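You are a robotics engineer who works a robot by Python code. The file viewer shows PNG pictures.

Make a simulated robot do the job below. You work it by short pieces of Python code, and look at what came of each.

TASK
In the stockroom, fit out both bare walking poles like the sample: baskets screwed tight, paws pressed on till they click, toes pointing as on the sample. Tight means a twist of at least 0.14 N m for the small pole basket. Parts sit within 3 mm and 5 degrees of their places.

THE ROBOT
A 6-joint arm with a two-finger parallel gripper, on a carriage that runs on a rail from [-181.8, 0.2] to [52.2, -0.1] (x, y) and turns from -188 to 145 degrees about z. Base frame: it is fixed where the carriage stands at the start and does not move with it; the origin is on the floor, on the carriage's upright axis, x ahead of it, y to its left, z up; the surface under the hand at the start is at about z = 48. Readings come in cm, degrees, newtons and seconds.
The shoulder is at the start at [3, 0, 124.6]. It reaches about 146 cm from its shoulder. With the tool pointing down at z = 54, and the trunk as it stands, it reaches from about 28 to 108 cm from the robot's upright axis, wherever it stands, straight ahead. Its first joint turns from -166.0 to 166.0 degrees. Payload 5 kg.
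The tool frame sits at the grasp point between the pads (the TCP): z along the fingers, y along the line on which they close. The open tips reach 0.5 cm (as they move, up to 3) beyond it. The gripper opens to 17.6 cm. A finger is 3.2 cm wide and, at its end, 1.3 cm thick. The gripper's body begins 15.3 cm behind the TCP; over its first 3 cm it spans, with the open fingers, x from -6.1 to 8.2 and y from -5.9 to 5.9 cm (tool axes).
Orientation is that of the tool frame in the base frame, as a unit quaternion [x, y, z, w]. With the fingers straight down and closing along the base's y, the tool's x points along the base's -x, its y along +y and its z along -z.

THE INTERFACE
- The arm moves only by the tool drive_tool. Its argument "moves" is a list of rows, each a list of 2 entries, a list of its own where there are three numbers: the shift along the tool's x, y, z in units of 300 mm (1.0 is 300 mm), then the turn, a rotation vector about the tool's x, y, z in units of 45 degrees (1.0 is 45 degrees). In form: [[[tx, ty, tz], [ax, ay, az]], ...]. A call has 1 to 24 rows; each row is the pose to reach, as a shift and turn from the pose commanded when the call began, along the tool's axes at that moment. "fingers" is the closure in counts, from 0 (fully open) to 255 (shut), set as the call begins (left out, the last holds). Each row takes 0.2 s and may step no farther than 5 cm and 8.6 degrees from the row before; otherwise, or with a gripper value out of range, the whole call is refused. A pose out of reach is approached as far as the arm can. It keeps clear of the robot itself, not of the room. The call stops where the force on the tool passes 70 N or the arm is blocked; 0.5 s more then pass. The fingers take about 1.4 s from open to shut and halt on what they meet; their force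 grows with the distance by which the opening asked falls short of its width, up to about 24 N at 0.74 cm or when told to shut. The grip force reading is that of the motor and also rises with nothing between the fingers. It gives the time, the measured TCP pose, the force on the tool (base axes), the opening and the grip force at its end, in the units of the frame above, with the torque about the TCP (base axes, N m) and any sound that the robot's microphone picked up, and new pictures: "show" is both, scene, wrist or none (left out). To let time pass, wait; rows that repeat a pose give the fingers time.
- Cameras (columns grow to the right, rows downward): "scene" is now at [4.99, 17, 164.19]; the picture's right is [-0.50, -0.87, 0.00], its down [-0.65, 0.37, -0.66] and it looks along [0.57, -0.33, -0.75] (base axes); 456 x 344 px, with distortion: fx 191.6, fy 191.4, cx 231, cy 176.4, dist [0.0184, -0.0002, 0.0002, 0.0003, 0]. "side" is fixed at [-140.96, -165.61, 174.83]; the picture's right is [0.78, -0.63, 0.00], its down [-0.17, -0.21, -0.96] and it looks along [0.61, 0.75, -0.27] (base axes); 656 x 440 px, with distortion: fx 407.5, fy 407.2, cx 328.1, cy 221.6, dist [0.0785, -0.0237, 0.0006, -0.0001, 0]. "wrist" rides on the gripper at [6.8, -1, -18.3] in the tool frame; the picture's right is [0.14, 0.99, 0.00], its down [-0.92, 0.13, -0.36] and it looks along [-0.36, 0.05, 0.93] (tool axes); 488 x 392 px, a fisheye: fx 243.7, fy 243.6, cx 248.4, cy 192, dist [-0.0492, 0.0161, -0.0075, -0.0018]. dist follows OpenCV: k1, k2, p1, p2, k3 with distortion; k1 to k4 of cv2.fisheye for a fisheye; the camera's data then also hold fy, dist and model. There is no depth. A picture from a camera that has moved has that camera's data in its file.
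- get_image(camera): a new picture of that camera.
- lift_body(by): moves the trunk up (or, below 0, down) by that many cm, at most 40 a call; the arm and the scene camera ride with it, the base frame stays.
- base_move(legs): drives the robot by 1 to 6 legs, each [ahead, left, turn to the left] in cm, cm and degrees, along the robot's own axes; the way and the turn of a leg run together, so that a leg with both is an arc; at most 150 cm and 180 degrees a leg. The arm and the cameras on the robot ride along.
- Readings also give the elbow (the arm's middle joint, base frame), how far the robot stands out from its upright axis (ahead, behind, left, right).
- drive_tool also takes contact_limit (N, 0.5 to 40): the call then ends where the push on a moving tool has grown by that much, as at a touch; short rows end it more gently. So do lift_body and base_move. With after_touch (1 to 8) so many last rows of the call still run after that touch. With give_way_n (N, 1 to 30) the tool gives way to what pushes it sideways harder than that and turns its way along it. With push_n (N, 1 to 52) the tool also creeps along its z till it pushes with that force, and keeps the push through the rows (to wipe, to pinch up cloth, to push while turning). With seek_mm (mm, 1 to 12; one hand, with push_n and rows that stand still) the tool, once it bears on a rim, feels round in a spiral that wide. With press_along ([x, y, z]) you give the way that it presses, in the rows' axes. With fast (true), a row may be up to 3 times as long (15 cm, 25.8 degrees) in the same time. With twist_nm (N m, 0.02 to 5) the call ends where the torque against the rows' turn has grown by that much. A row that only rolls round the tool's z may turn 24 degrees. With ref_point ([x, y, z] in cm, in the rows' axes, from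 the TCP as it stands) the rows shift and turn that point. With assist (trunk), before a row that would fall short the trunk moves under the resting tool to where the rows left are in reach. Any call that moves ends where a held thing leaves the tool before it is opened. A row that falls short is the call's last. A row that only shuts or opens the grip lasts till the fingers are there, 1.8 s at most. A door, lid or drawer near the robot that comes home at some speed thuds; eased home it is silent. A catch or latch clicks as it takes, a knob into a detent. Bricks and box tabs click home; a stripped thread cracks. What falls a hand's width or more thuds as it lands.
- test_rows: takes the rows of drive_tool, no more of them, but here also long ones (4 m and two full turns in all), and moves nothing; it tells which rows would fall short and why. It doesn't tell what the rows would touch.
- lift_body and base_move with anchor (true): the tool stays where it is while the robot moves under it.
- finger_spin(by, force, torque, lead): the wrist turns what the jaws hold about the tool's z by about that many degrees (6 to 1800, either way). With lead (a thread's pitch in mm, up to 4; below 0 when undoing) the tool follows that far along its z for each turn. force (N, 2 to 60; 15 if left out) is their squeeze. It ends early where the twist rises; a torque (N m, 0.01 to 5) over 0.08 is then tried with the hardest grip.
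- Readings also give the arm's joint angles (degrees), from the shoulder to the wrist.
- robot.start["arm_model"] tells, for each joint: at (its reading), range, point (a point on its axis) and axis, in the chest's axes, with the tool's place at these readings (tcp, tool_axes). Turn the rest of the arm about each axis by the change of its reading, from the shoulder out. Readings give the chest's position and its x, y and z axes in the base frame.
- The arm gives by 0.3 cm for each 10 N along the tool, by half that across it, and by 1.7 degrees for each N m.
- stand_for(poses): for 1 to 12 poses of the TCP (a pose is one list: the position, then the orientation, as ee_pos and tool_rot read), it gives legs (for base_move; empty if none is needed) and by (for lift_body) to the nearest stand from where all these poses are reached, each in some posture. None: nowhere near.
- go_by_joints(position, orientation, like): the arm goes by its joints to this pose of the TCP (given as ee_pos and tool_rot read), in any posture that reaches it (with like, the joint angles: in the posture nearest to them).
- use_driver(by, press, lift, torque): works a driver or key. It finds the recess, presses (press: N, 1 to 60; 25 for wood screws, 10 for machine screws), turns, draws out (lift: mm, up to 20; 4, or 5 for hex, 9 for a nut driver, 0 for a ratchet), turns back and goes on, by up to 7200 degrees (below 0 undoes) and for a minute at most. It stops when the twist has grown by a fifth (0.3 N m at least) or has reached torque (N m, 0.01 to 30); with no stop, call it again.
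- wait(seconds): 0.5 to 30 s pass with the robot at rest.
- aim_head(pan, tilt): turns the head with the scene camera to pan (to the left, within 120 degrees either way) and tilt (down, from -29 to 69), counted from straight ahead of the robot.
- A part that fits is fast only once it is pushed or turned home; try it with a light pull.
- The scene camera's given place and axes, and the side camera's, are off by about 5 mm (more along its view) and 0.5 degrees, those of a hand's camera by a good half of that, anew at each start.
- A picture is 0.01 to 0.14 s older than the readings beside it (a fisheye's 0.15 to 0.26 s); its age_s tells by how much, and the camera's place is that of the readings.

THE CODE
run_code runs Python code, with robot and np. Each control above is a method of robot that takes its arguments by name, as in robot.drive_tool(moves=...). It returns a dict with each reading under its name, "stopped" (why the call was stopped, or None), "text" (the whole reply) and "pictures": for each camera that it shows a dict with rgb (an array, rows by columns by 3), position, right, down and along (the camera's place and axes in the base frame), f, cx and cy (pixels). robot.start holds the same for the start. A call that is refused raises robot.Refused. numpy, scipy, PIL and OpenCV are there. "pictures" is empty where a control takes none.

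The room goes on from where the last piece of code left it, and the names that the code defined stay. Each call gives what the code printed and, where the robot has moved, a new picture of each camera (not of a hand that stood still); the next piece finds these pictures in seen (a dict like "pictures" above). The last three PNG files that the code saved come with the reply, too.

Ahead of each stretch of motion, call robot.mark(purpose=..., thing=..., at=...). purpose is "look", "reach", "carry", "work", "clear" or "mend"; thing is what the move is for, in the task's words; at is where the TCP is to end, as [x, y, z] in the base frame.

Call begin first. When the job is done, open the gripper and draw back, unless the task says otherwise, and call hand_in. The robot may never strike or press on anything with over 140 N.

Request:
begin()

```text
The code runs in /workdir/runs/start0.
time: 0.0
ee_pos: [13.72, -64.5, 109.06]
tool_rot: [0.0, 1.0, 0.0, 0.0]
force: [-0.5, -0.4, 1.2]
ft_torque: [0.03, 0.02, -0.02]
gripper_width: 17.6
grip_force: 0.0
joint angles: [80.5, 29.2, 0.0, 117.1, 0.0, 33.7, -80.5]
elbow: [8.87, -35.3, 179.0]
trunk travel left (down, up): [-21.3, 13.7]
robot x, y, heading: [0.16, 0.27, 0.1]
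stands out: [75.2, 204.8, 34.8, 76.6]
chest position: [-0.01, 0.07, 124.55]
chest axes: [[1.0, 0.0, 0.0], [0.0, 1.0, 0.0], [0.0, 0.0, 1.0]]
head pan, tilt: [-29.8, 48.7]
at 0 s; pictures: scene, wrist, side
```

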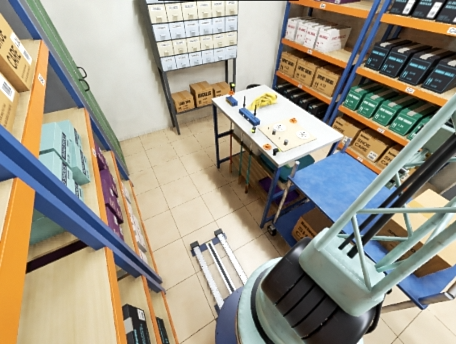

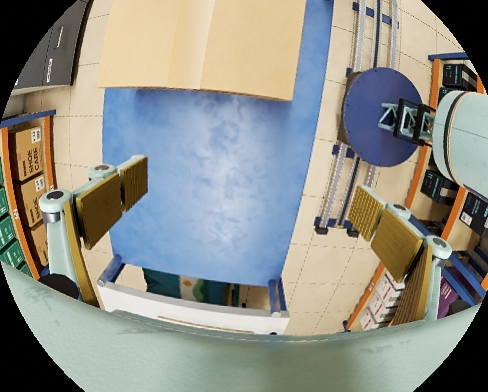

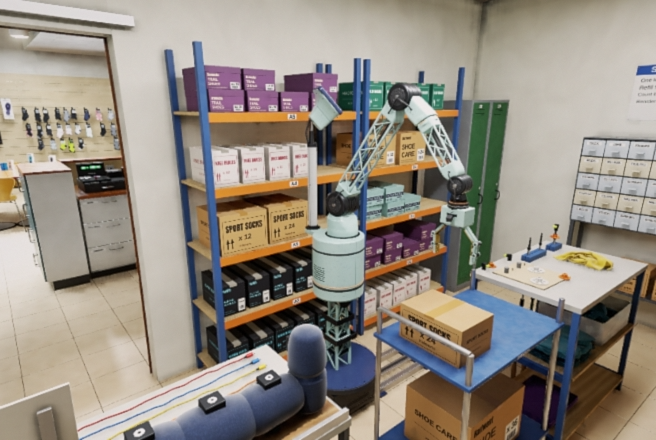

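```python
import cv2, json
from PIL import Image
print(robot.start.keys())
print(robot.start['text'])
print(robot.start['arm_model'])
def up(img, box, s, name):
    x0,y0,x1,y1=box
    c=np.ascontiguousarray(img[y0:y1,x0:x1])
    c=cv2.resize(c,None,fx=s,fy=s,interpolation=cv2.INTER_CUBIC)
    Image.fromarray(c).save(name)
P=robot.start['pictures']
for k,v in P.items(): print(k,{a:b for a,b in v.items() if a!='rgb'})
up(P['scene']['rgb'],(200,70,350,200),7,'a.png')
up(P['side']['rgb'],(460,210,656,330),6,'b.png')
```

```text
dict_keys(['stopped', 'text', 'time', 'ee_pos', 'tool_rot', 'force', 'ft_torque', 'gripper_width', 'grip_force', 'joint angles', 'elbow', 'trunk travel left (down, up)', 'robot x, y, heading', 'stands out', 'chest position', 'chest axes', 'head pan, tilt', 'pictures', 'arm_model'])
time: 0.0
ee_pos: [13.72, -64.5, 109.06]
tool_rot: [0.0, 1.0, 0.0, 0.0]
force: [-0.5, -0.4, 1.2]
ft_torque: [0.03, 0.02, -0.02]
gripper_width: 17.6
grip_force: 0.0
joint angles: [80.5, 29.2, 0.0, 117.1, 0.0, 33.7, -80.5]
elbow: [8.87, -35.3, 179.0]
trunk travel left (down, up): [-21.3, 13.7]
robot x, y, heading: [0.16, 0.27, 0.1]
stands out: [75.2, 204.8, 34.8, 76.6]
chest position: [-0.01, 0.07, 124.55]
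chest axes: [[1.0, 0.0, 0.0], [0.0, 1.0, 0.0], [0.0, 0.0, 1.0]]
head pan, tilt: [-29.8, 48.7]
{'at': [80.51, 29.24, 0.0, 117.1, -0.01, 33.66, -80.5], 'range': [[-164.0, 164.0], [-84.0, 118.0], [0.0, 0.0], [2.0, 147.0], [-164.0, 164.0], [-115.0, 115.0], [-172.0, 172.0]], 'point': [[3.0, 0.0, -17.8], [3.0, 0.0, 0.0], [4.57, -9.39, 17.01], [8.88, -35.17, 54.49], [10.88, -47.09, 44.45], [13.8, -64.58, 17.83], [13.8, -64.58, 10.83]], 'axis': [[0.0, 0.0, -1.0], [0.9863, 0.1649, 0.0], [0.0, 0.0, 0.0], [0.9863, 0.1649, 0.0], [0.0914, -0.5467, -0.8323], [0.9863, 0.1651, -0.0001], [-0.0001, -0.0001, -1.0]], 'slides': [False, False, False, False, False, False, False], 'tcp': [13.8, -64.58, -15.47], 'tool_axes': [[-1.0, 0.0, 0.0001], [0.0, 1.0, -0.0001], [-0.0001, -0.0001, -1.0]]}
scene {'position': array([  4.99,  17.  , 164.19]), 'right': array([-0.497 , -0.8678,  0.    ]), 'down': array([-0.6518,  0.3733, -0.6602]), 'along': array([ 0.5729, -0.3281, -0.7511]), 'f': 191.6, 'cx': 231.0, 'cy': 176.4, 'fy': 191.4, 'dist': array([ 0.0184, -0.0002,  0.0002,  0.0003,  0.    ]), 'model': 'radial', 'age_s': 0.039}
wrist {'position': array([  6.86, -65.51, 127.28]), 'right': array([-0.1392,  0.9903,  0.0014]), 'down': array([0.9231, 0.1292, 0.3623]), 'along': array([ 0.3586,  0.0518, -0.9321]), 'f': 243.7, 'cx': 248.4, 'cy': 192.0, 'fy': 243.6, 'dist': array([-0.0492,  0.0161, -0.0075, -0.0018]), 'model': 'fisheye', 'age_s': 0.2}
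side {'position': array([-140.96, -165.61,  174.83]), 'right': array([ 0.7784, -0.6278,  0.    ]), 'down': array([-0.1673, -0.2074, -0.9638]), 'along': array([ 0.6051,  0.7502, -0.2665]), 'f': 407.5, 'cx': 328.1, 'cy': 221.6, 'fy': 407.2, 'dist': array([ 0.0785, -0.0237,  0.0006, -0.0001,  0.    ]), 'model': 'radial', 'age_s': 0.107}
at 0 s; pictures: a.png, b.png
```

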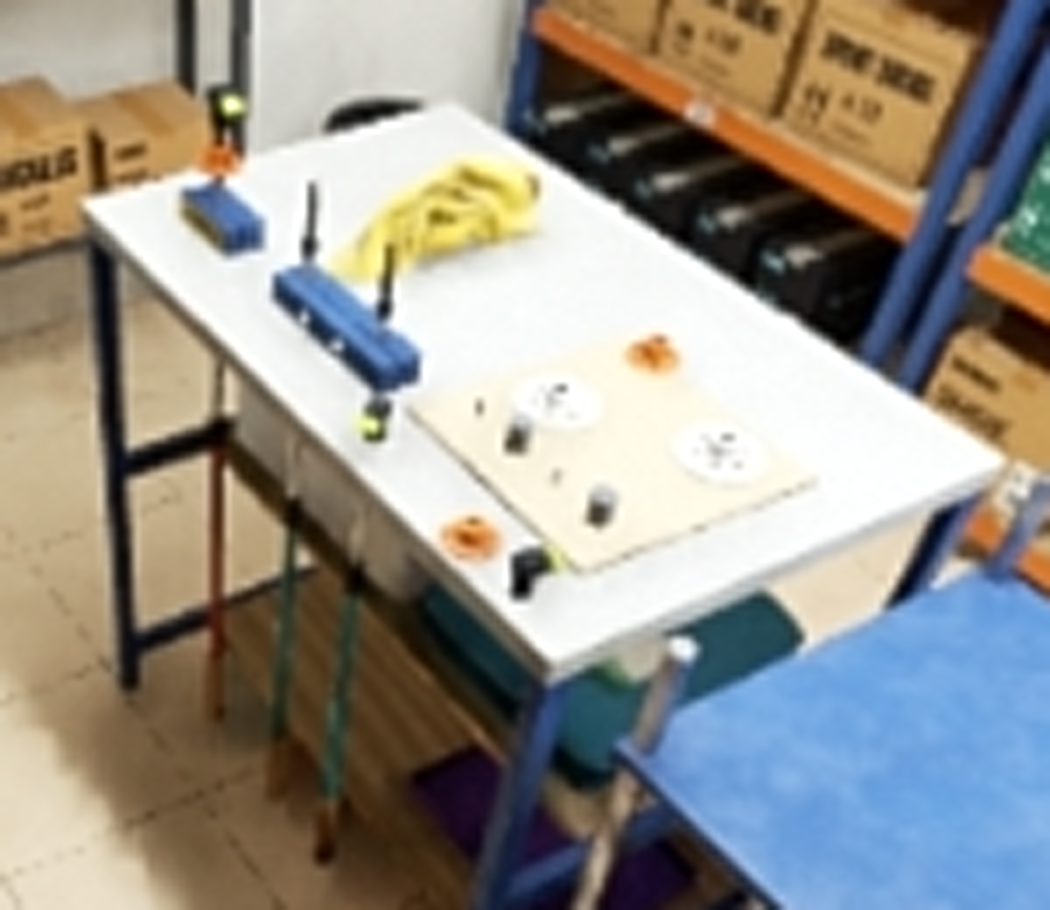

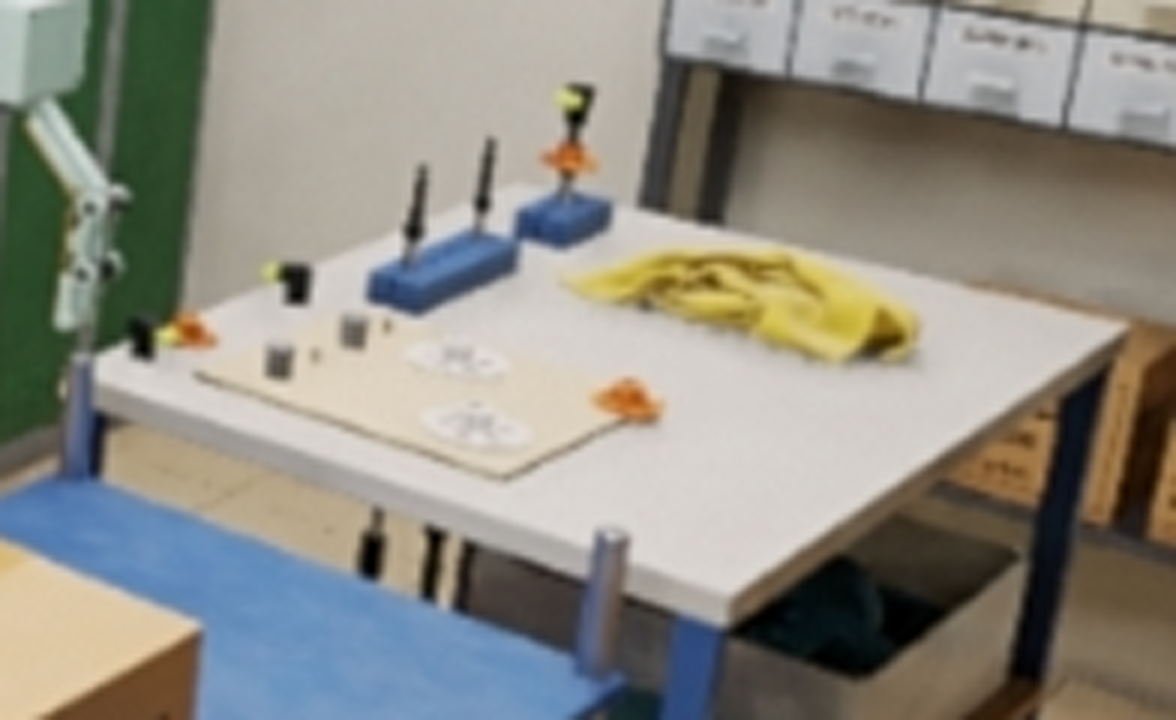

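```python
from scipy.spatial.transform import Rotation as R
from scipy.optimize import least_squares
np.set_printoptions(precision=3,suppress=True)
def Kof(c): return np.array([[c['f'],0,c['cx']],[0,c.get('fy',c['f']),c['cy']],[0,0,1.]])
def Rof(c): return np.array([c['right'],c['down'],c['along']],float)
def ray(c,uv):
    p=np.array(uv,float).reshape(-1,1,2)
    if c['model']=='fisheye': n=cv2.fisheye.undistortPoints(p,Kof(c),np.array(c['dist'],float))
    else: n=cv2.undistortPoints(p,Kof(c),np.array(c['dist'],float))
    n=n.reshape(-1,2); d=np.c_[n,np.ones(len(n))]@Rof(c)
    d/=np.linalg.norm(d,axis=1)[:,None]
    return d[0] if np.ndim(uv)==1 else d
def proj(c,X):
    X=np.array(X,float); q=((X.reshape(-1,3)-c['position'])@Rof(c).T)
    if c['model']=='fisheye':
        r=np.hypot(q[:,0],q[:,1])+1e-12; th=np.arctan2(r,q[:,2]); k=c['dist']
        td=th*(1+k[0]*th**2+k[1]*th**4+k[2]*th**6+k[3]*th**8)
        uv=np.c_[c['f']*td*q[:,0]/r+c['cx'],c['fy']*td*q[:,1]/r+c['cy']]
    else:
        uv=cv2.projectPoints(q.reshape(-1,1,3),np.zeros(3),np.zeros(3),Kof(c),np.array(c['dist'],float))[0].reshape(-1,2)
    return uv[0] if X.ndim==1 else uv
def tri(obs):
    A=np.zeros((3,3));b=np.zeros(3)
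    for c,uv in obs:
        d=ray(c,uv);M=np.eye(3)-np.outer(d,d);A+=M;b+=M@c['position']
    X=np.linalg.solve(A,b)
    return X,[np.round(proj(c,X)-uv,1) for c,uv in obs]
def onz(c,uv,z):
    d=ray(c,uv); 
    if d.ndim==1: return c['position']+d*(z-c['position'][2])/d[2]
    return c['position']+d*((z-c['position'][2])/d[:,2])[:,None]
def un(p,box,s): return np.array([box[0]+(p[0]+.5)/s-.5,box[1]+(p[1]+.5)/s-.5])
A_=lambda p:un(p,(200,70),7); B_=lambda p:un(p,(460,210),6)
pts={'tipA':((390,245),(422,165)),'tipB':((313,182),(491,138)),'sampbask':((220,160),(570,158)),'samptoe':((232,103),(568,98)),
'paw1':((525,575),(143,338)),'toe1':((556,560),(167,335)),'paw2':((378,415),(297,283)),'toe2':((370,427),(270,271)),'bask1':((472,538),(190,332)),'bask2':((653,355),(629,402)),
'corner':((553,668),(88,375)),'corner2':((1005,463),(728,600)),'corner3':((445,102),(1128,325)),'corner4':((85,205),(520,185)),'cap1':((600,505),(280,360)),'post':((683,648),(80,358))}
for k,(a,b) in pts.items(): print(k,*tri([(P['scene'],A_(a)),(P['side'],B_(b))]))
```

```text
tipA [101.777 -57.116  99.64 ] [array([ 0. , -0.2]), array([-0.1,  0.2])]
tipB [115.719 -57.256  99.857] [array([ 0. , -0.2]), array([-0.1,  0.1])]
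sampbask [134.906 -57.392  94.117] [array([-0. ,  0.1]), array([ 0.1, -0.1])]
samptoe [132.246 -57.351 101.343] [array([-0. ,  0.1]), array([ 0.1, -0.1])]
paw1 [ 67.779 -49.183  87.176] [array([-0. ,  0.2]), array([ 0.1, -0.1])]
toe1 [ 67.155 -51.789  88.363] [array([ 0., -0.]), array([-0.,  0.])]
paw2 [ 92.775 -50.883  87.653] [array([-0. ,  0.3]), array([ 0.3, -0.3])]
toe2 [ 91.043 -48.731  88.458] [array([ 0. , -0.1]), array([-0.1,  0.1])]
bask1 [ 75.411 -49.505  85.882] [array([ 0. , -0.2]), array([-0.1,  0.1])]
bask2 [ 89.257 -83.007  86.32 ] [array([ 0. , -0.1]), array([-0. ,  0.1])]
corner [ 60.788 -47.426  83.984] [array([ 0.1, -1.2]), array([-0.9,  0.9])]
corner2 [  60.166 -102.194   84.15 ] [array([0., 0.]), array([ 0., -0.])]
corner3 [ 151.679 -102.164   84.769] [array([-0.,  0.]), array([ 0.1, -0.1])]
corner4 [149.446 -46.871  85.29 ] [array([-0. , -0.1]), array([-0. ,  0.1])]
cap1 [ 71.547 -60.542  87.648] [array([-0. ,  0.2]), array([ 0.1, -0.1])]
post [ 52.419 -52.039  89.95 ] [array([-0. ,  0.3]), array([ 0.3, -0.2])]
at 0 s; pictures: none, as the robot has not moved
```

```python
q=[0,1,0,0]
poses=[[101.8,-57.1,108]+q,[115.7,-57.2,108]+q,[115.7,-57.2,94]+q,[89.3,-83,86]+q,[89.3,-83,105]+q,[75.4,-49.5,86]+q,[67.8,-49.2,87]+q,[92.8,-50.9,87]+q]
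r=robot.stand_for(poses=poses);print(r['text'])
r=robot.stand_for(poses=poses+[[125,-57,110]+q]);print(r['text'])
up(P['wrist']['rgb'],(0,0,488,392),2.5,'a.png')
up(P['side']['rgb'],(400,150,520,290),7,'b.png')
```

```text
legs: [[51.79, -0.06, 0.0]]
by: 0.0
legs: [[51.79, -0.06, 0.0]]
by: 0.0
at 0 s; pictures: scene, wrist, side, a.png, b.png
```

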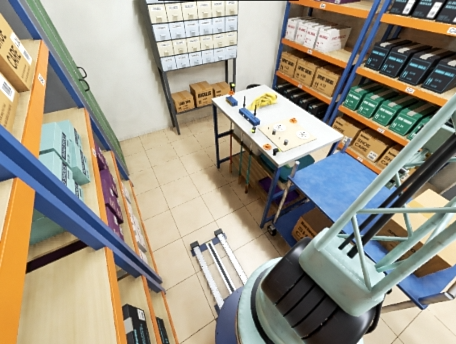

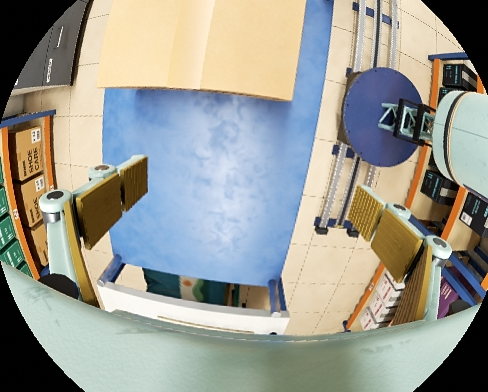

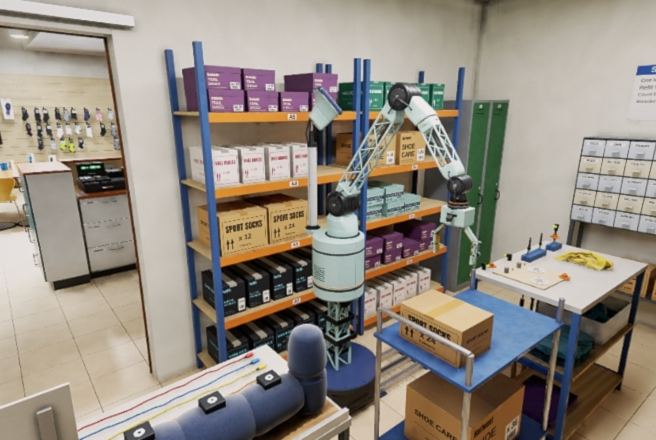

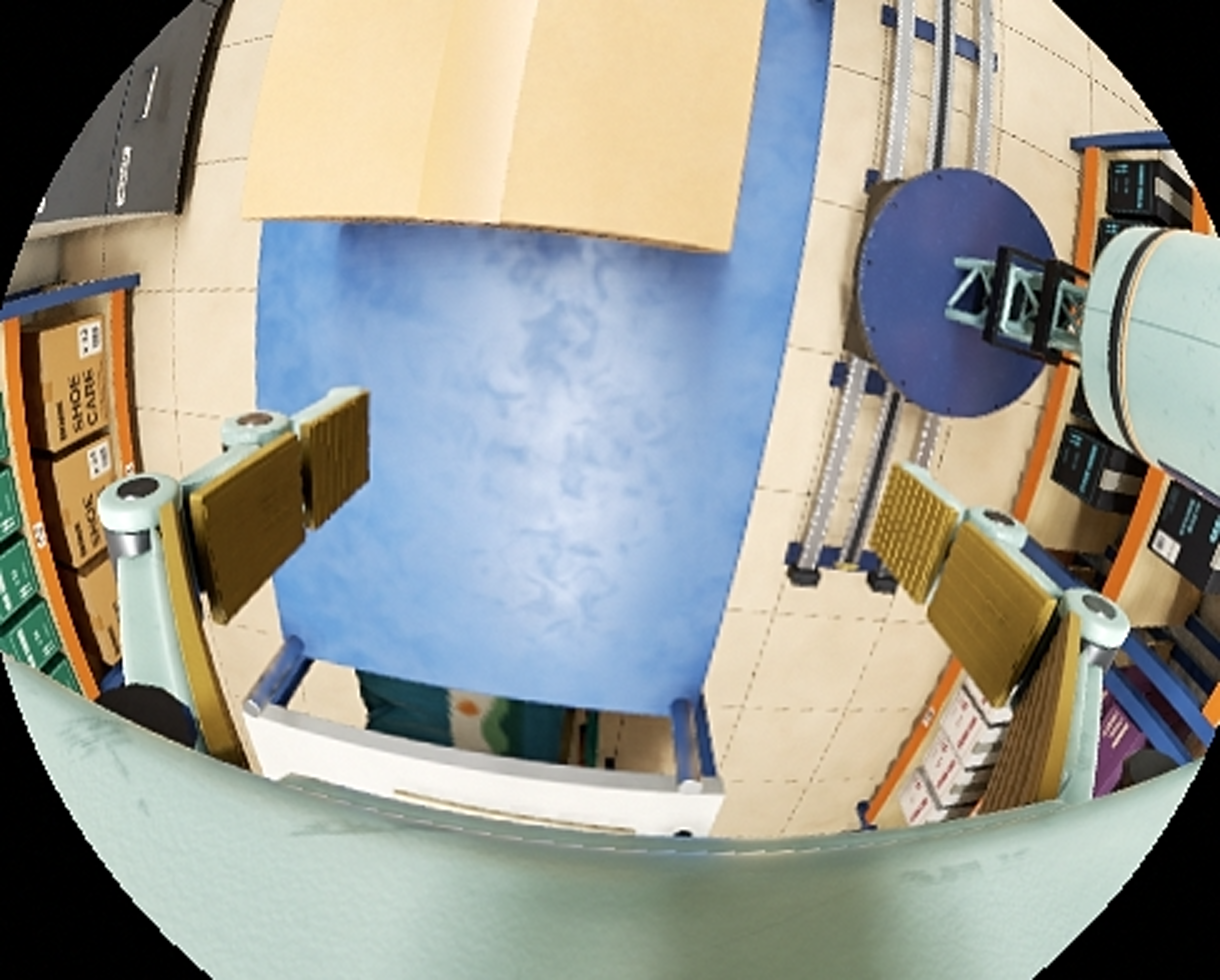

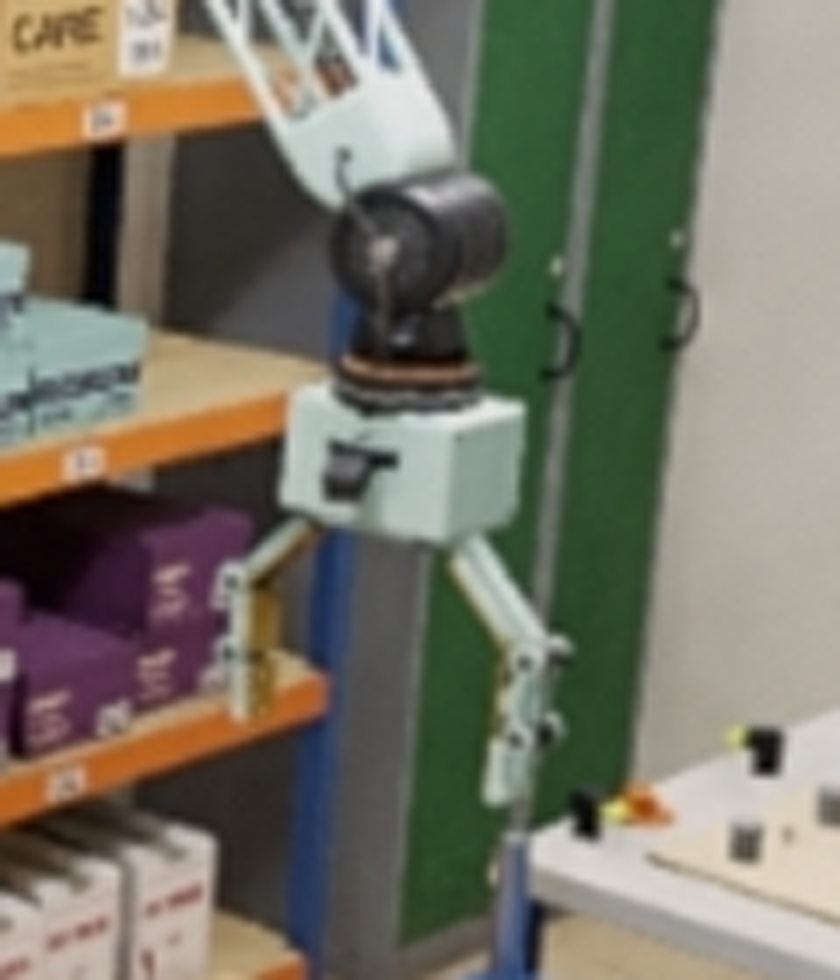

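```python
robot.mark(purpose="reach",thing="small pole basket",at=[65.5,-64.5,109])
r=robot.base_move(legs=[[51.5,0,0]])
print(r['text'])
last=r
```

```text
time: 3.3
ee_pos: [64.37, -64.79, 109.14]
tool_rot: [0.006, 1.0, -0.001, 0.0]
force: [0.6, -0.6, -0.5]
ft_torque: [0.04, -0.01, -0.01]
gripper_width: 17.6
grip_force: 0.1
joint angles: [80.5, 29.2, 0.0, 117.1, -0.1, 33.6, -80.4]
elbow: [60.0, -35.19, 179.02]
trunk travel left (down, up): [-21.3, 13.7]
robot x, y, heading: [51.72, -0.04, -0.9]
stands out: [24.7, 256.4, 34.7, 76.6]
chest position: [51.34, -0.03, 124.55]
chest axes: [[0.9999, -0.0123, -0.0001], [0.0123, 0.9999, 0.0002], [0.0001, -0.0002, 1.0]]
head pan, tilt: [-29.8, 48.7]
at 3 s; pictures: scene, wrist, side
```

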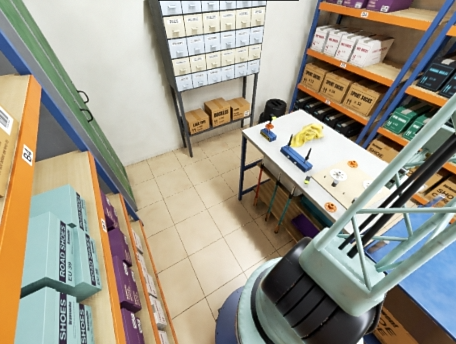

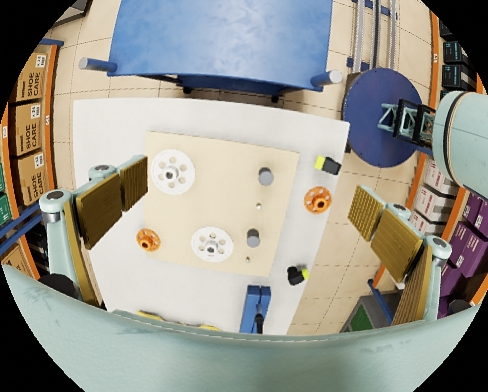

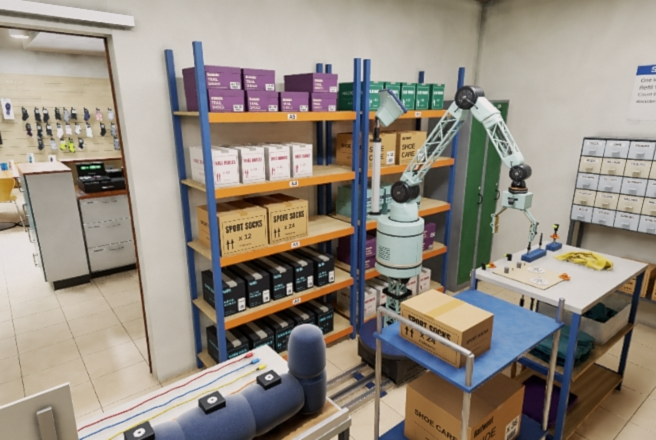

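```python
def snap(cam,n=6):
    ims=[]
    for i in range(n):
        c=robot.get_image(camera=cam)['pictures'][cam]; ims.append(c['rgb'].astype(float))
    c=dict(c); c['avg']=np.mean(ims,0); c['rgb']=np.clip(c['avg']+.5,0,255).astype(np.uint8); c['sd']=np.std(ims,0).mean()
    return c
W1=snap('wrist');S1=snap('scene');D1=snap('side')
print(W1['sd'],S1['sd'],D1['sd'])
r=robot.get_image(camera='wrist');print(r['text'])
up(W1['rgb'],(120,130,360,340),5,'a.png')
up(S1['rgb'],(250,105,370,225),9,'b.png')
up(D1['rgb'],(470,210,590,300),9,'c.png')
```

```text
7.192826062402742 0.6842017272217797 0.6631157134427285
taken
at 3 s; pictures: a.png, b.png, c.png
```

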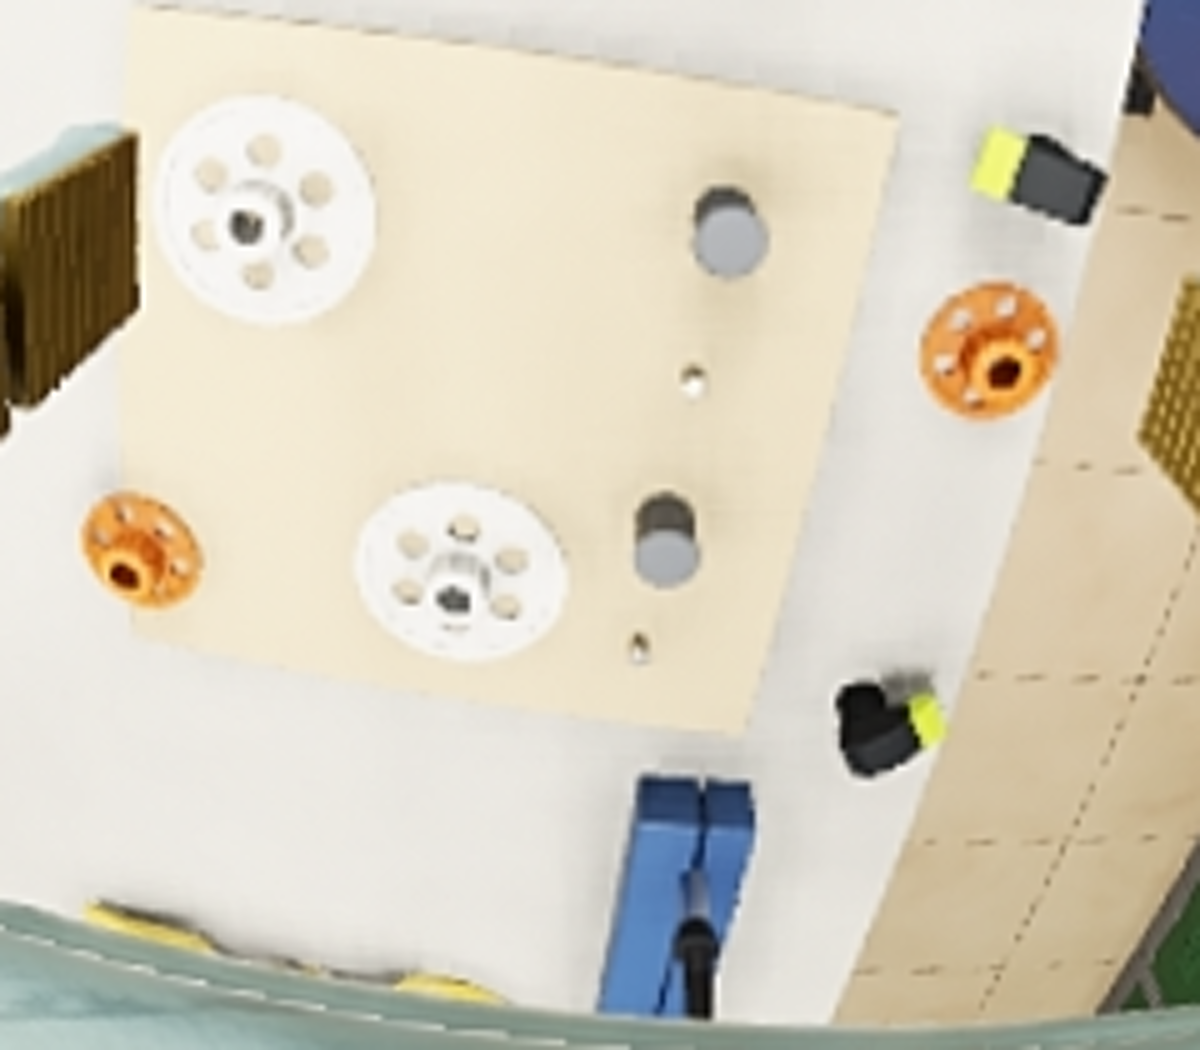

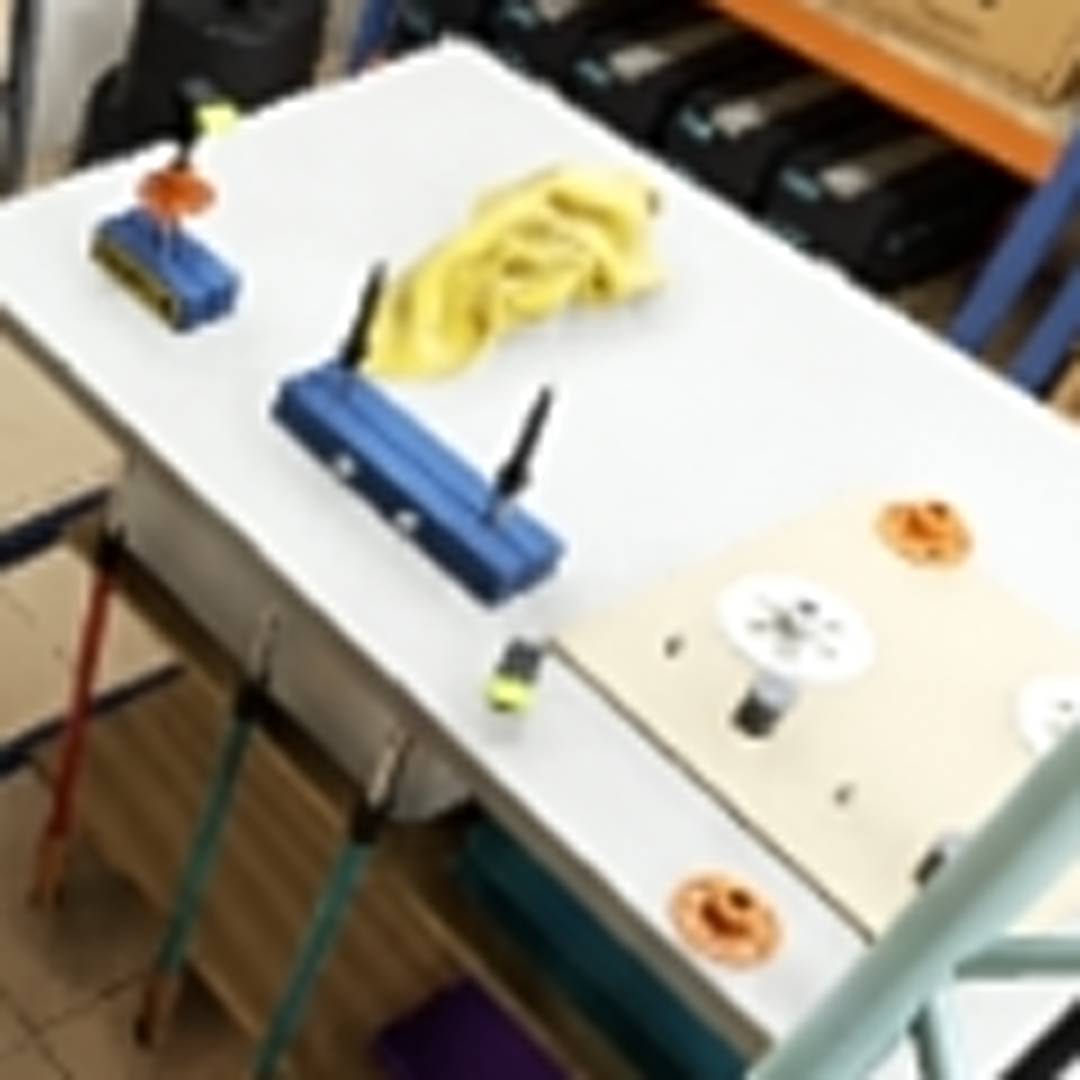

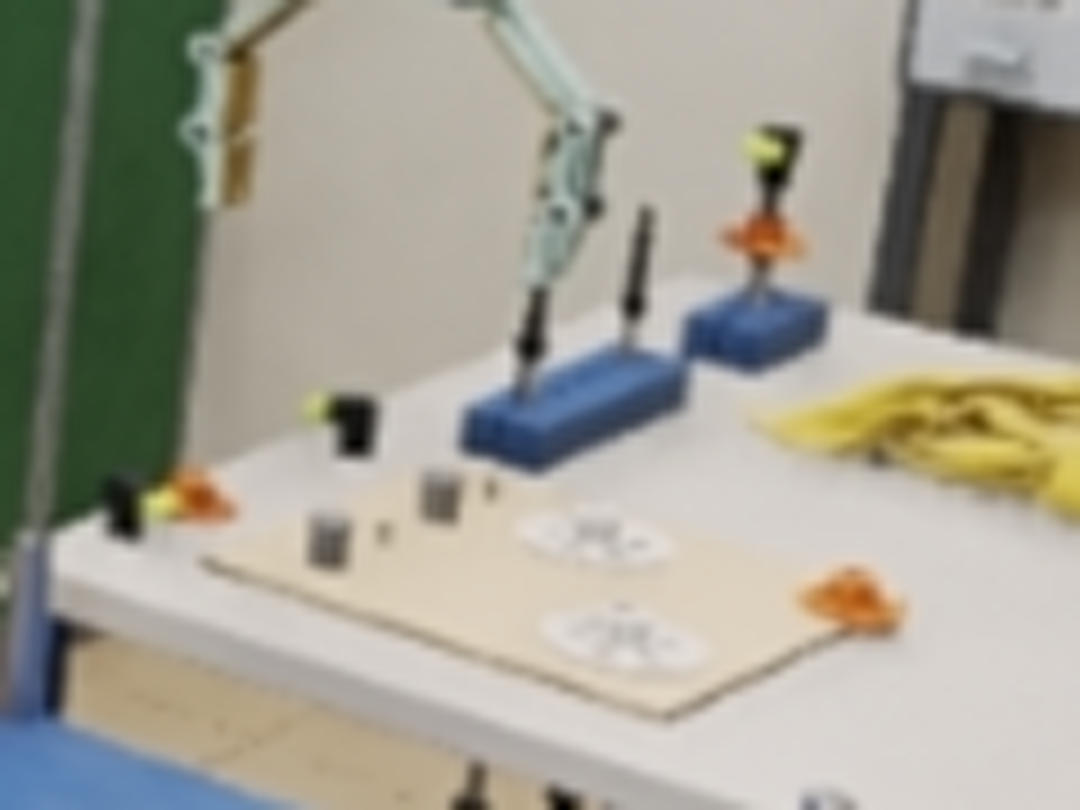

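```python
Wa=lambda p:un(p,(120,130),5); Sb=lambda p:un(p,(250,105),9); Dc=lambda p:un(p,(470,210),9)
print('b1 hole',tri([(W1,Wa((1004,371))),(S1,Sb((740,898))),(D1,Dc((194,470)))]))
print('b2 hole',tri([(W1,Wa((124,574))),(S1,Sb((938,510))),(D1,Dc((855,572)))]))
print('board c',tri([(W1,Wa((745,735))),(S1,Sb((551,638)))]))
print('board c2',tri([(W1,Wa((898,116))),(D1,Dc((200,560)))]))
print('tipA',tri([(P['scene'],A_((390,245))),(P['side'],B_((422,165))),(S1,Sb((549,388)))]))
print('tipB',tri([(P['scene'],A_((313,182))),(P['side'],B_((491,138))),(S1,Sb((382,265)))]))
for p in [(920,355),(1059,345),(995,281),(980,420)]: print(onz(W1,Wa(p),84.8))
# camera in tool frame
def pose(r): return np.array(r['ee_pos'],float),R.from_quat(r['tool_rot'])
p0,R0=pose(last)
print(R0.inv().apply(W1['position']-p0),R0.inv().apply(Rof(W1)))
p_,R_=pose(robot.start); print(R_.inv().apply(P['wrist']['position']-p_),R_.inv().apply(Rof(P['wrist'])))
print(last['ee_pos'],last['tool_rot'])
up(W1['rgb'],(295,150,345,220),16,'a.png')
up(W1['rgb'],(125,215,175,265),18,'b.png')
```

```text
b1 hole (array([ 74.722, -49.649,  87.434]), [array([1.4, 6.6]), array([2. , 1.1]), array([-0.1,  1.1])])
b2 hole (array([ 88.272, -83.391,  87.992]), [array([2.7, 5.3]), array([2. , 0.3]), array([0.2, 1.3])])
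board c (array([ 94.475, -56.48 ,  84.814]), [array([-0.7,  1.8]), array([0.2, 0.8])])
board c2 (array([ 64.8  , -55.966,  86.474]), [array([-0.1,  0. ]), array([-0., -0.])])
tipA (array([101.702, -57.132,  99.667]), [array([ 0.1, -0.2]), array([-0.1,  0.2]), array([-0.1, -0. ])])
tipB (array([115.549, -57.206,  99.782]), [array([0.1, 0.1]), array([-0.3,  0.3]), array([ 0. , -0.5])])
[ 74.219 -52.844  84.8  ]
[ 73.106 -47.186  84.8  ]
[ 70.832 -50.514  84.8  ]
[ 76.704 -49.718  84.8  ]
[  6.987  -1.14  -18.128] [[ 0.139  0.99  -0.002]
 [-0.923  0.129 -0.364]
 [-0.36   0.053  0.932]]
[  6.86  -1.01 -18.22] [[ 0.139  0.99  -0.001]
 [-0.923  0.129 -0.362]
 [-0.359  0.052  0.932]]
[64.37, -64.79, 109.14] [0.006, 1.0, -0.001, 0.0]
at 3 s; pictures: a.png, b.png
```

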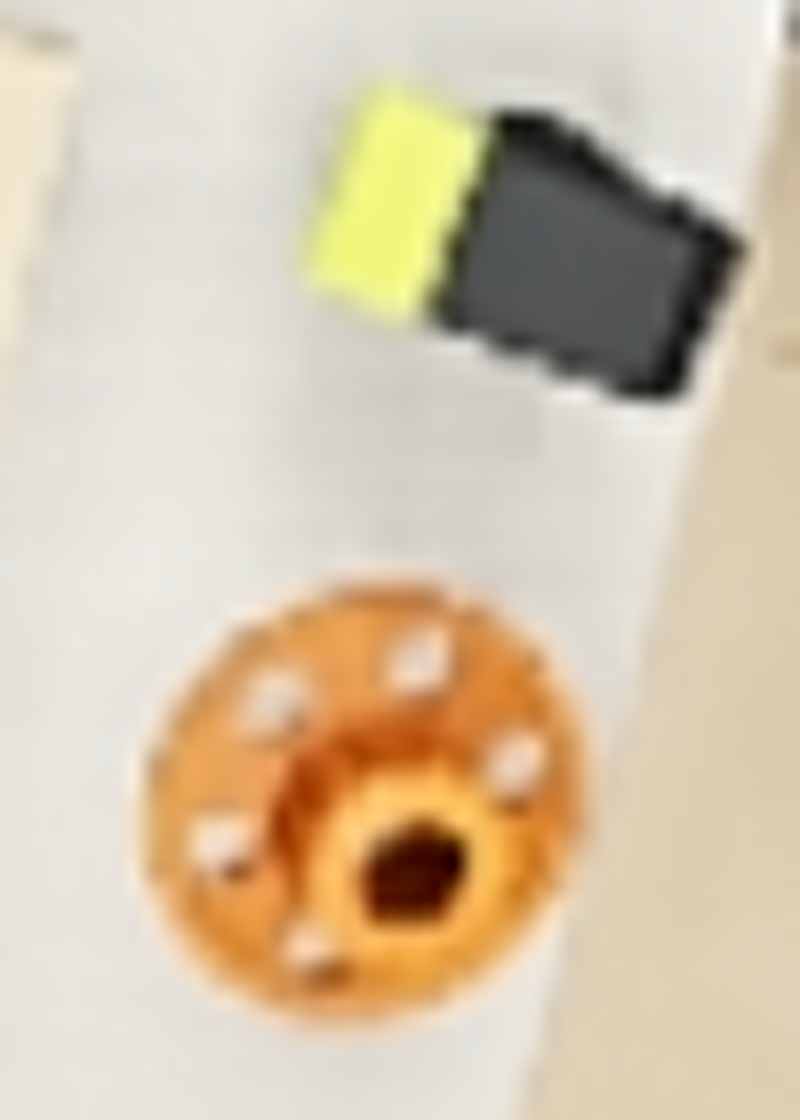

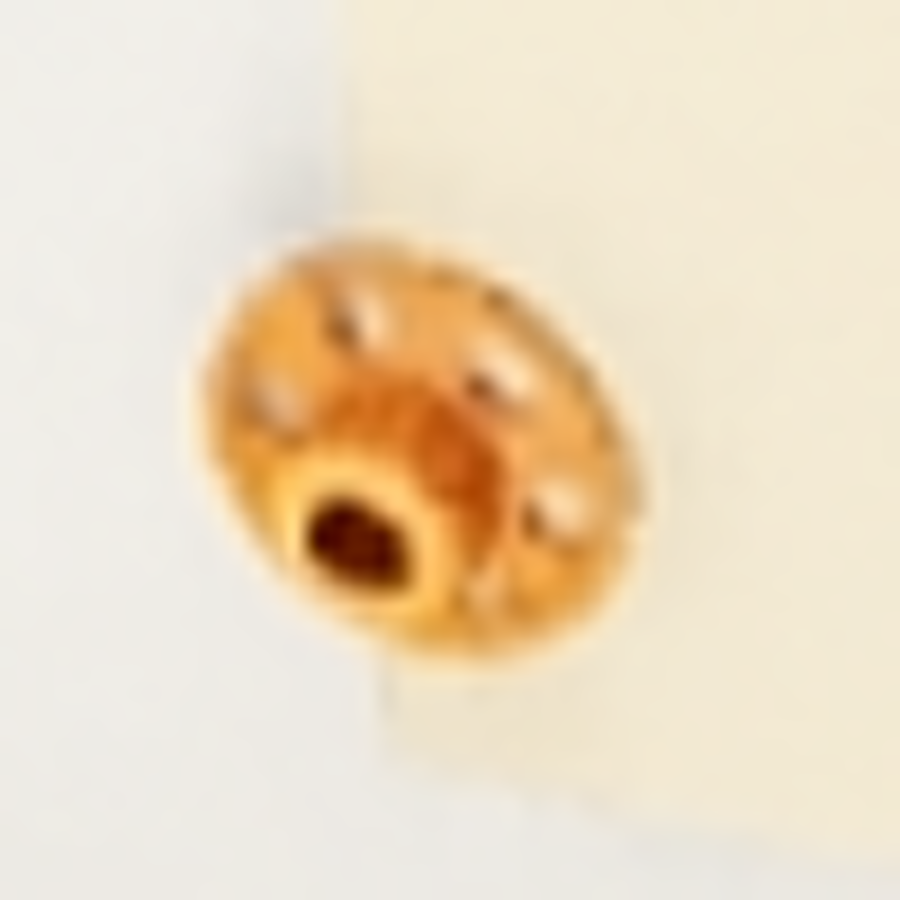

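```python
RD=R.from_quat([0,1,0,0])
def Ryaw(psi): return R.from_euler('z',psi,degrees=True)*RD
def yaw_of(Rt):
    x=Rt.apply([1,0,0]); return np.degrees(np.arctan2(-x[1],-x[0]))
cmd=[p0.copy(),R0]   # commanded pose, tracked
def rows_for(poses,base=None):
    p,Rc=base or cmd
    return [[list(map(float,Rc.inv().apply(np.array(q)-p)/30)),list(map(float,np.degrees((Rc.inv()*Q).as_rotvec())/45))] for q,Q in poses]
def path(way,Rt=None,step=3.0,astep=7.0,nmin=3,rot_win=(0,1)):
    # smooth Bezier path through control points, eased in and out
    p,Rc=cmd; Rt=Rc if Rt is None else Rt
    C=np.array([p]+[np.array(w,float) for w in way])
    t=np.linspace(0,1,400); from scipy.special import comb
    n=len(C)-1; B=sum(comb(n,i)*((1-t)**(n-i)*t**i)[:,None]*C[i] for i in range(n+1))
    s=np.r_[0,np.cumsum(np.linalg.norm(np.diff(B,axis=0),axis=1))]; L=s[-1]
    rv=(Rc.inv()*Rt).as_rotvec(); ang=np.degrees(np.linalg.norm(rv))/(rot_win[1]-rot_win[0])
    N=int(min(24,max(nmin,np.ceil(1.3*L/step),np.ceil(1.3*ang/astep))))
    v=np.minimum(1,np.minimum(np.arange(1,N+1),np.arange(N,0,-1))/max(1,(N*0.25+0.5))); u=np.cumsum(v)/v.sum()
    out=[]
    for k in u:
        q=np.array([np.interp(k*L,s,B[:,i]) for i in range(3)]) if L>1e-6 else p
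        a=np.clip((k-rot_win[0])/(rot_win[1]-rot_win[0]),0,1)
        out.append((q,Rc*R.from_rotvec(rv*a)))
    return out
def brief(r):
    p,Q=pose(r)
    print('t',r['time'],'pos',p,'yaw %.1f'%yaw_of(Q),'zax',Q.apply([0,0,1]),'F',r['force'],'T',r['ft_torque'],'w',r['gripper_width'],'g',r['grip_force'],'j7',r['joint angles'][-1],'stopped',r['stopped'])
    std=('time','ee_pos','tool_rot','force:','ft_torque','gripper_width','grip_force','joint angles','elbow','trunk travel','robot x','stands out','chest','head pan')
    for l in r['text'].splitlines():
        if not l.startswith(std): print('   >',l)
def drive(poses,**kw):
    global last
    r=robot.drive_tool(moves=rows_for(poses),**kw); last=r
    if r['stopped'] or any(k in kw for k in('push_n','give_way_n')): cmd[0],cmd[1]=pose(r)
    else: cmd[0],cmd[1]=np.array(poses[-1][0],float),poses[-1][1]
    brief(r); return r
def counts(w): return int(round(255*(1-w/17.6)))
tg=[74.3,-49.8,95]
ps=path([[72,-52,108],tg],Ryaw(-90))
print(len(ps)); print(robot.test_rows(moves=rows_for(ps))['text'])
robot.mark(purpose="reach",thing="small pole basket",at=tg)
r=drive(ps,fingers=counts(4.5))
W2=snap('wrist'); W2['r']=r
up(W2['rgb'],(0,0,488,392),2.5,'a.png')
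```

```text
17
every row is in reach
t 7.1 pos [ 74.47 -49.82  94.86] yaw -90.0 zax [-0.004  0.001 -1.   ] F [-0.3, -0.9, 0.0] T [-0.03, 0.01, 0.01] w 4.52 g 0.0 j7 24.2 stopped None
   > joints allow a turn about the tool's z of: [150.0, -190.0]
at 7 s; pictures: scene, wrist, side, a.png
```

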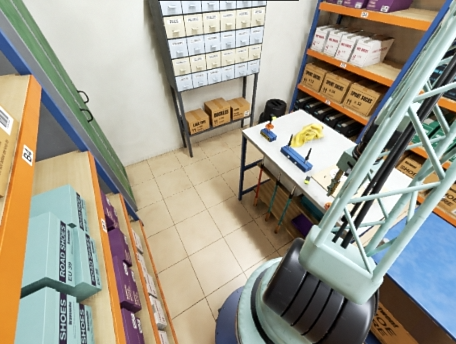

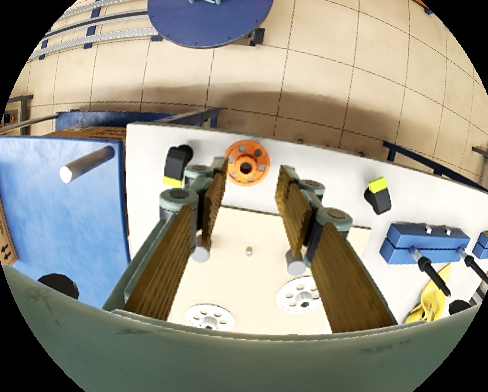

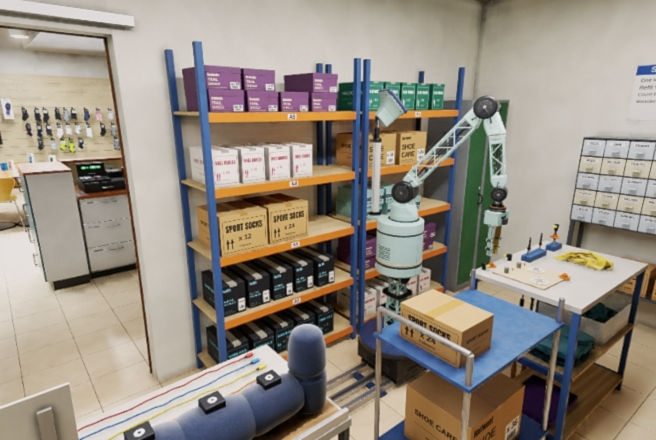

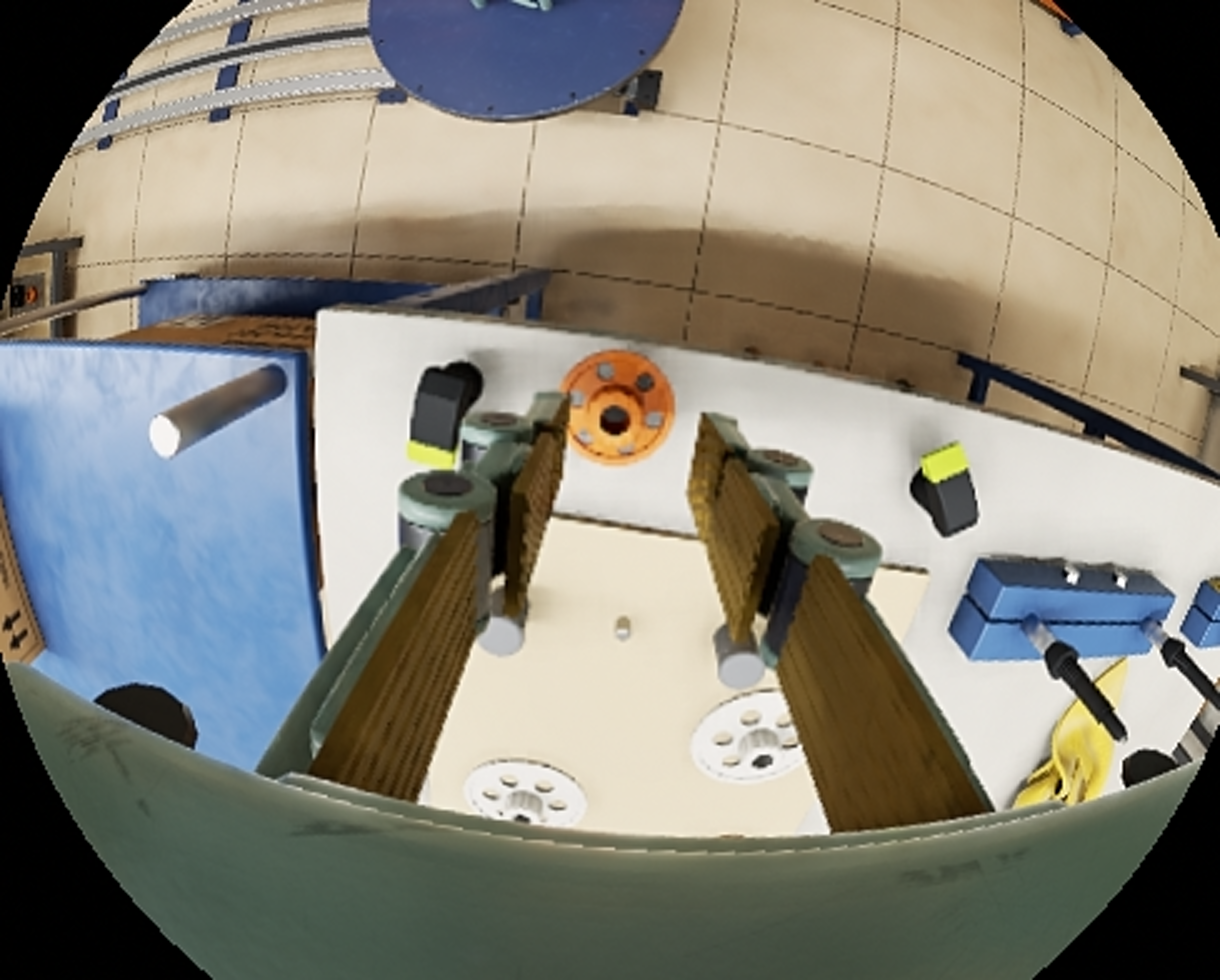

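```python
def upg(img,box,s,name,gam=1.0,marks=None,grid=0):
    x0,y0,x1,y1=box
    c=np.clip(np.asarray(img,float)[y0:y1,x0:x1],0,255); c=255*(c/255)**gam
    c=np.clip(cv2.resize(c,None,fx=s,fy=s,interpolation=cv2.INTER_CUBIC),0,255).astype(np.uint8)
    if marks is not None:
        for m in np.array(marks).reshape(-1,2):
            cv2.circle(c,(int(round((m[0]-x0+.5)*s-.5)),int(round((m[1]-y0+.5)*s-.5))),2,(0,255,255),-1)
    Image.fromarray(c).save(name)
upg(W2['avg'],(200,130,310,220),11,'a.png',0.7)
upg(W1['avg'],(100,140,170,220),12,'b.png',0.7)
upg(W1['avg'],(335,170,405,250),12,'c.png',0.7)
p2,R2=pose(r);print(R2.inv().apply(W2['position']-p2),R2.inv().apply(Rof(W2)))
print(seen['wrist']['position'],W2['position'])
```

```text
[  6.866  -0.997 -18.206] [[ 0.14   0.99   0.003]
 [-0.922  0.131 -0.364]
 [-0.361  0.048  0.931]]
[ 73.55 -42.98 113.08] [ 73.55 -42.98 113.08]
at 7 s; pictures: a.png, b.png, c.png
```

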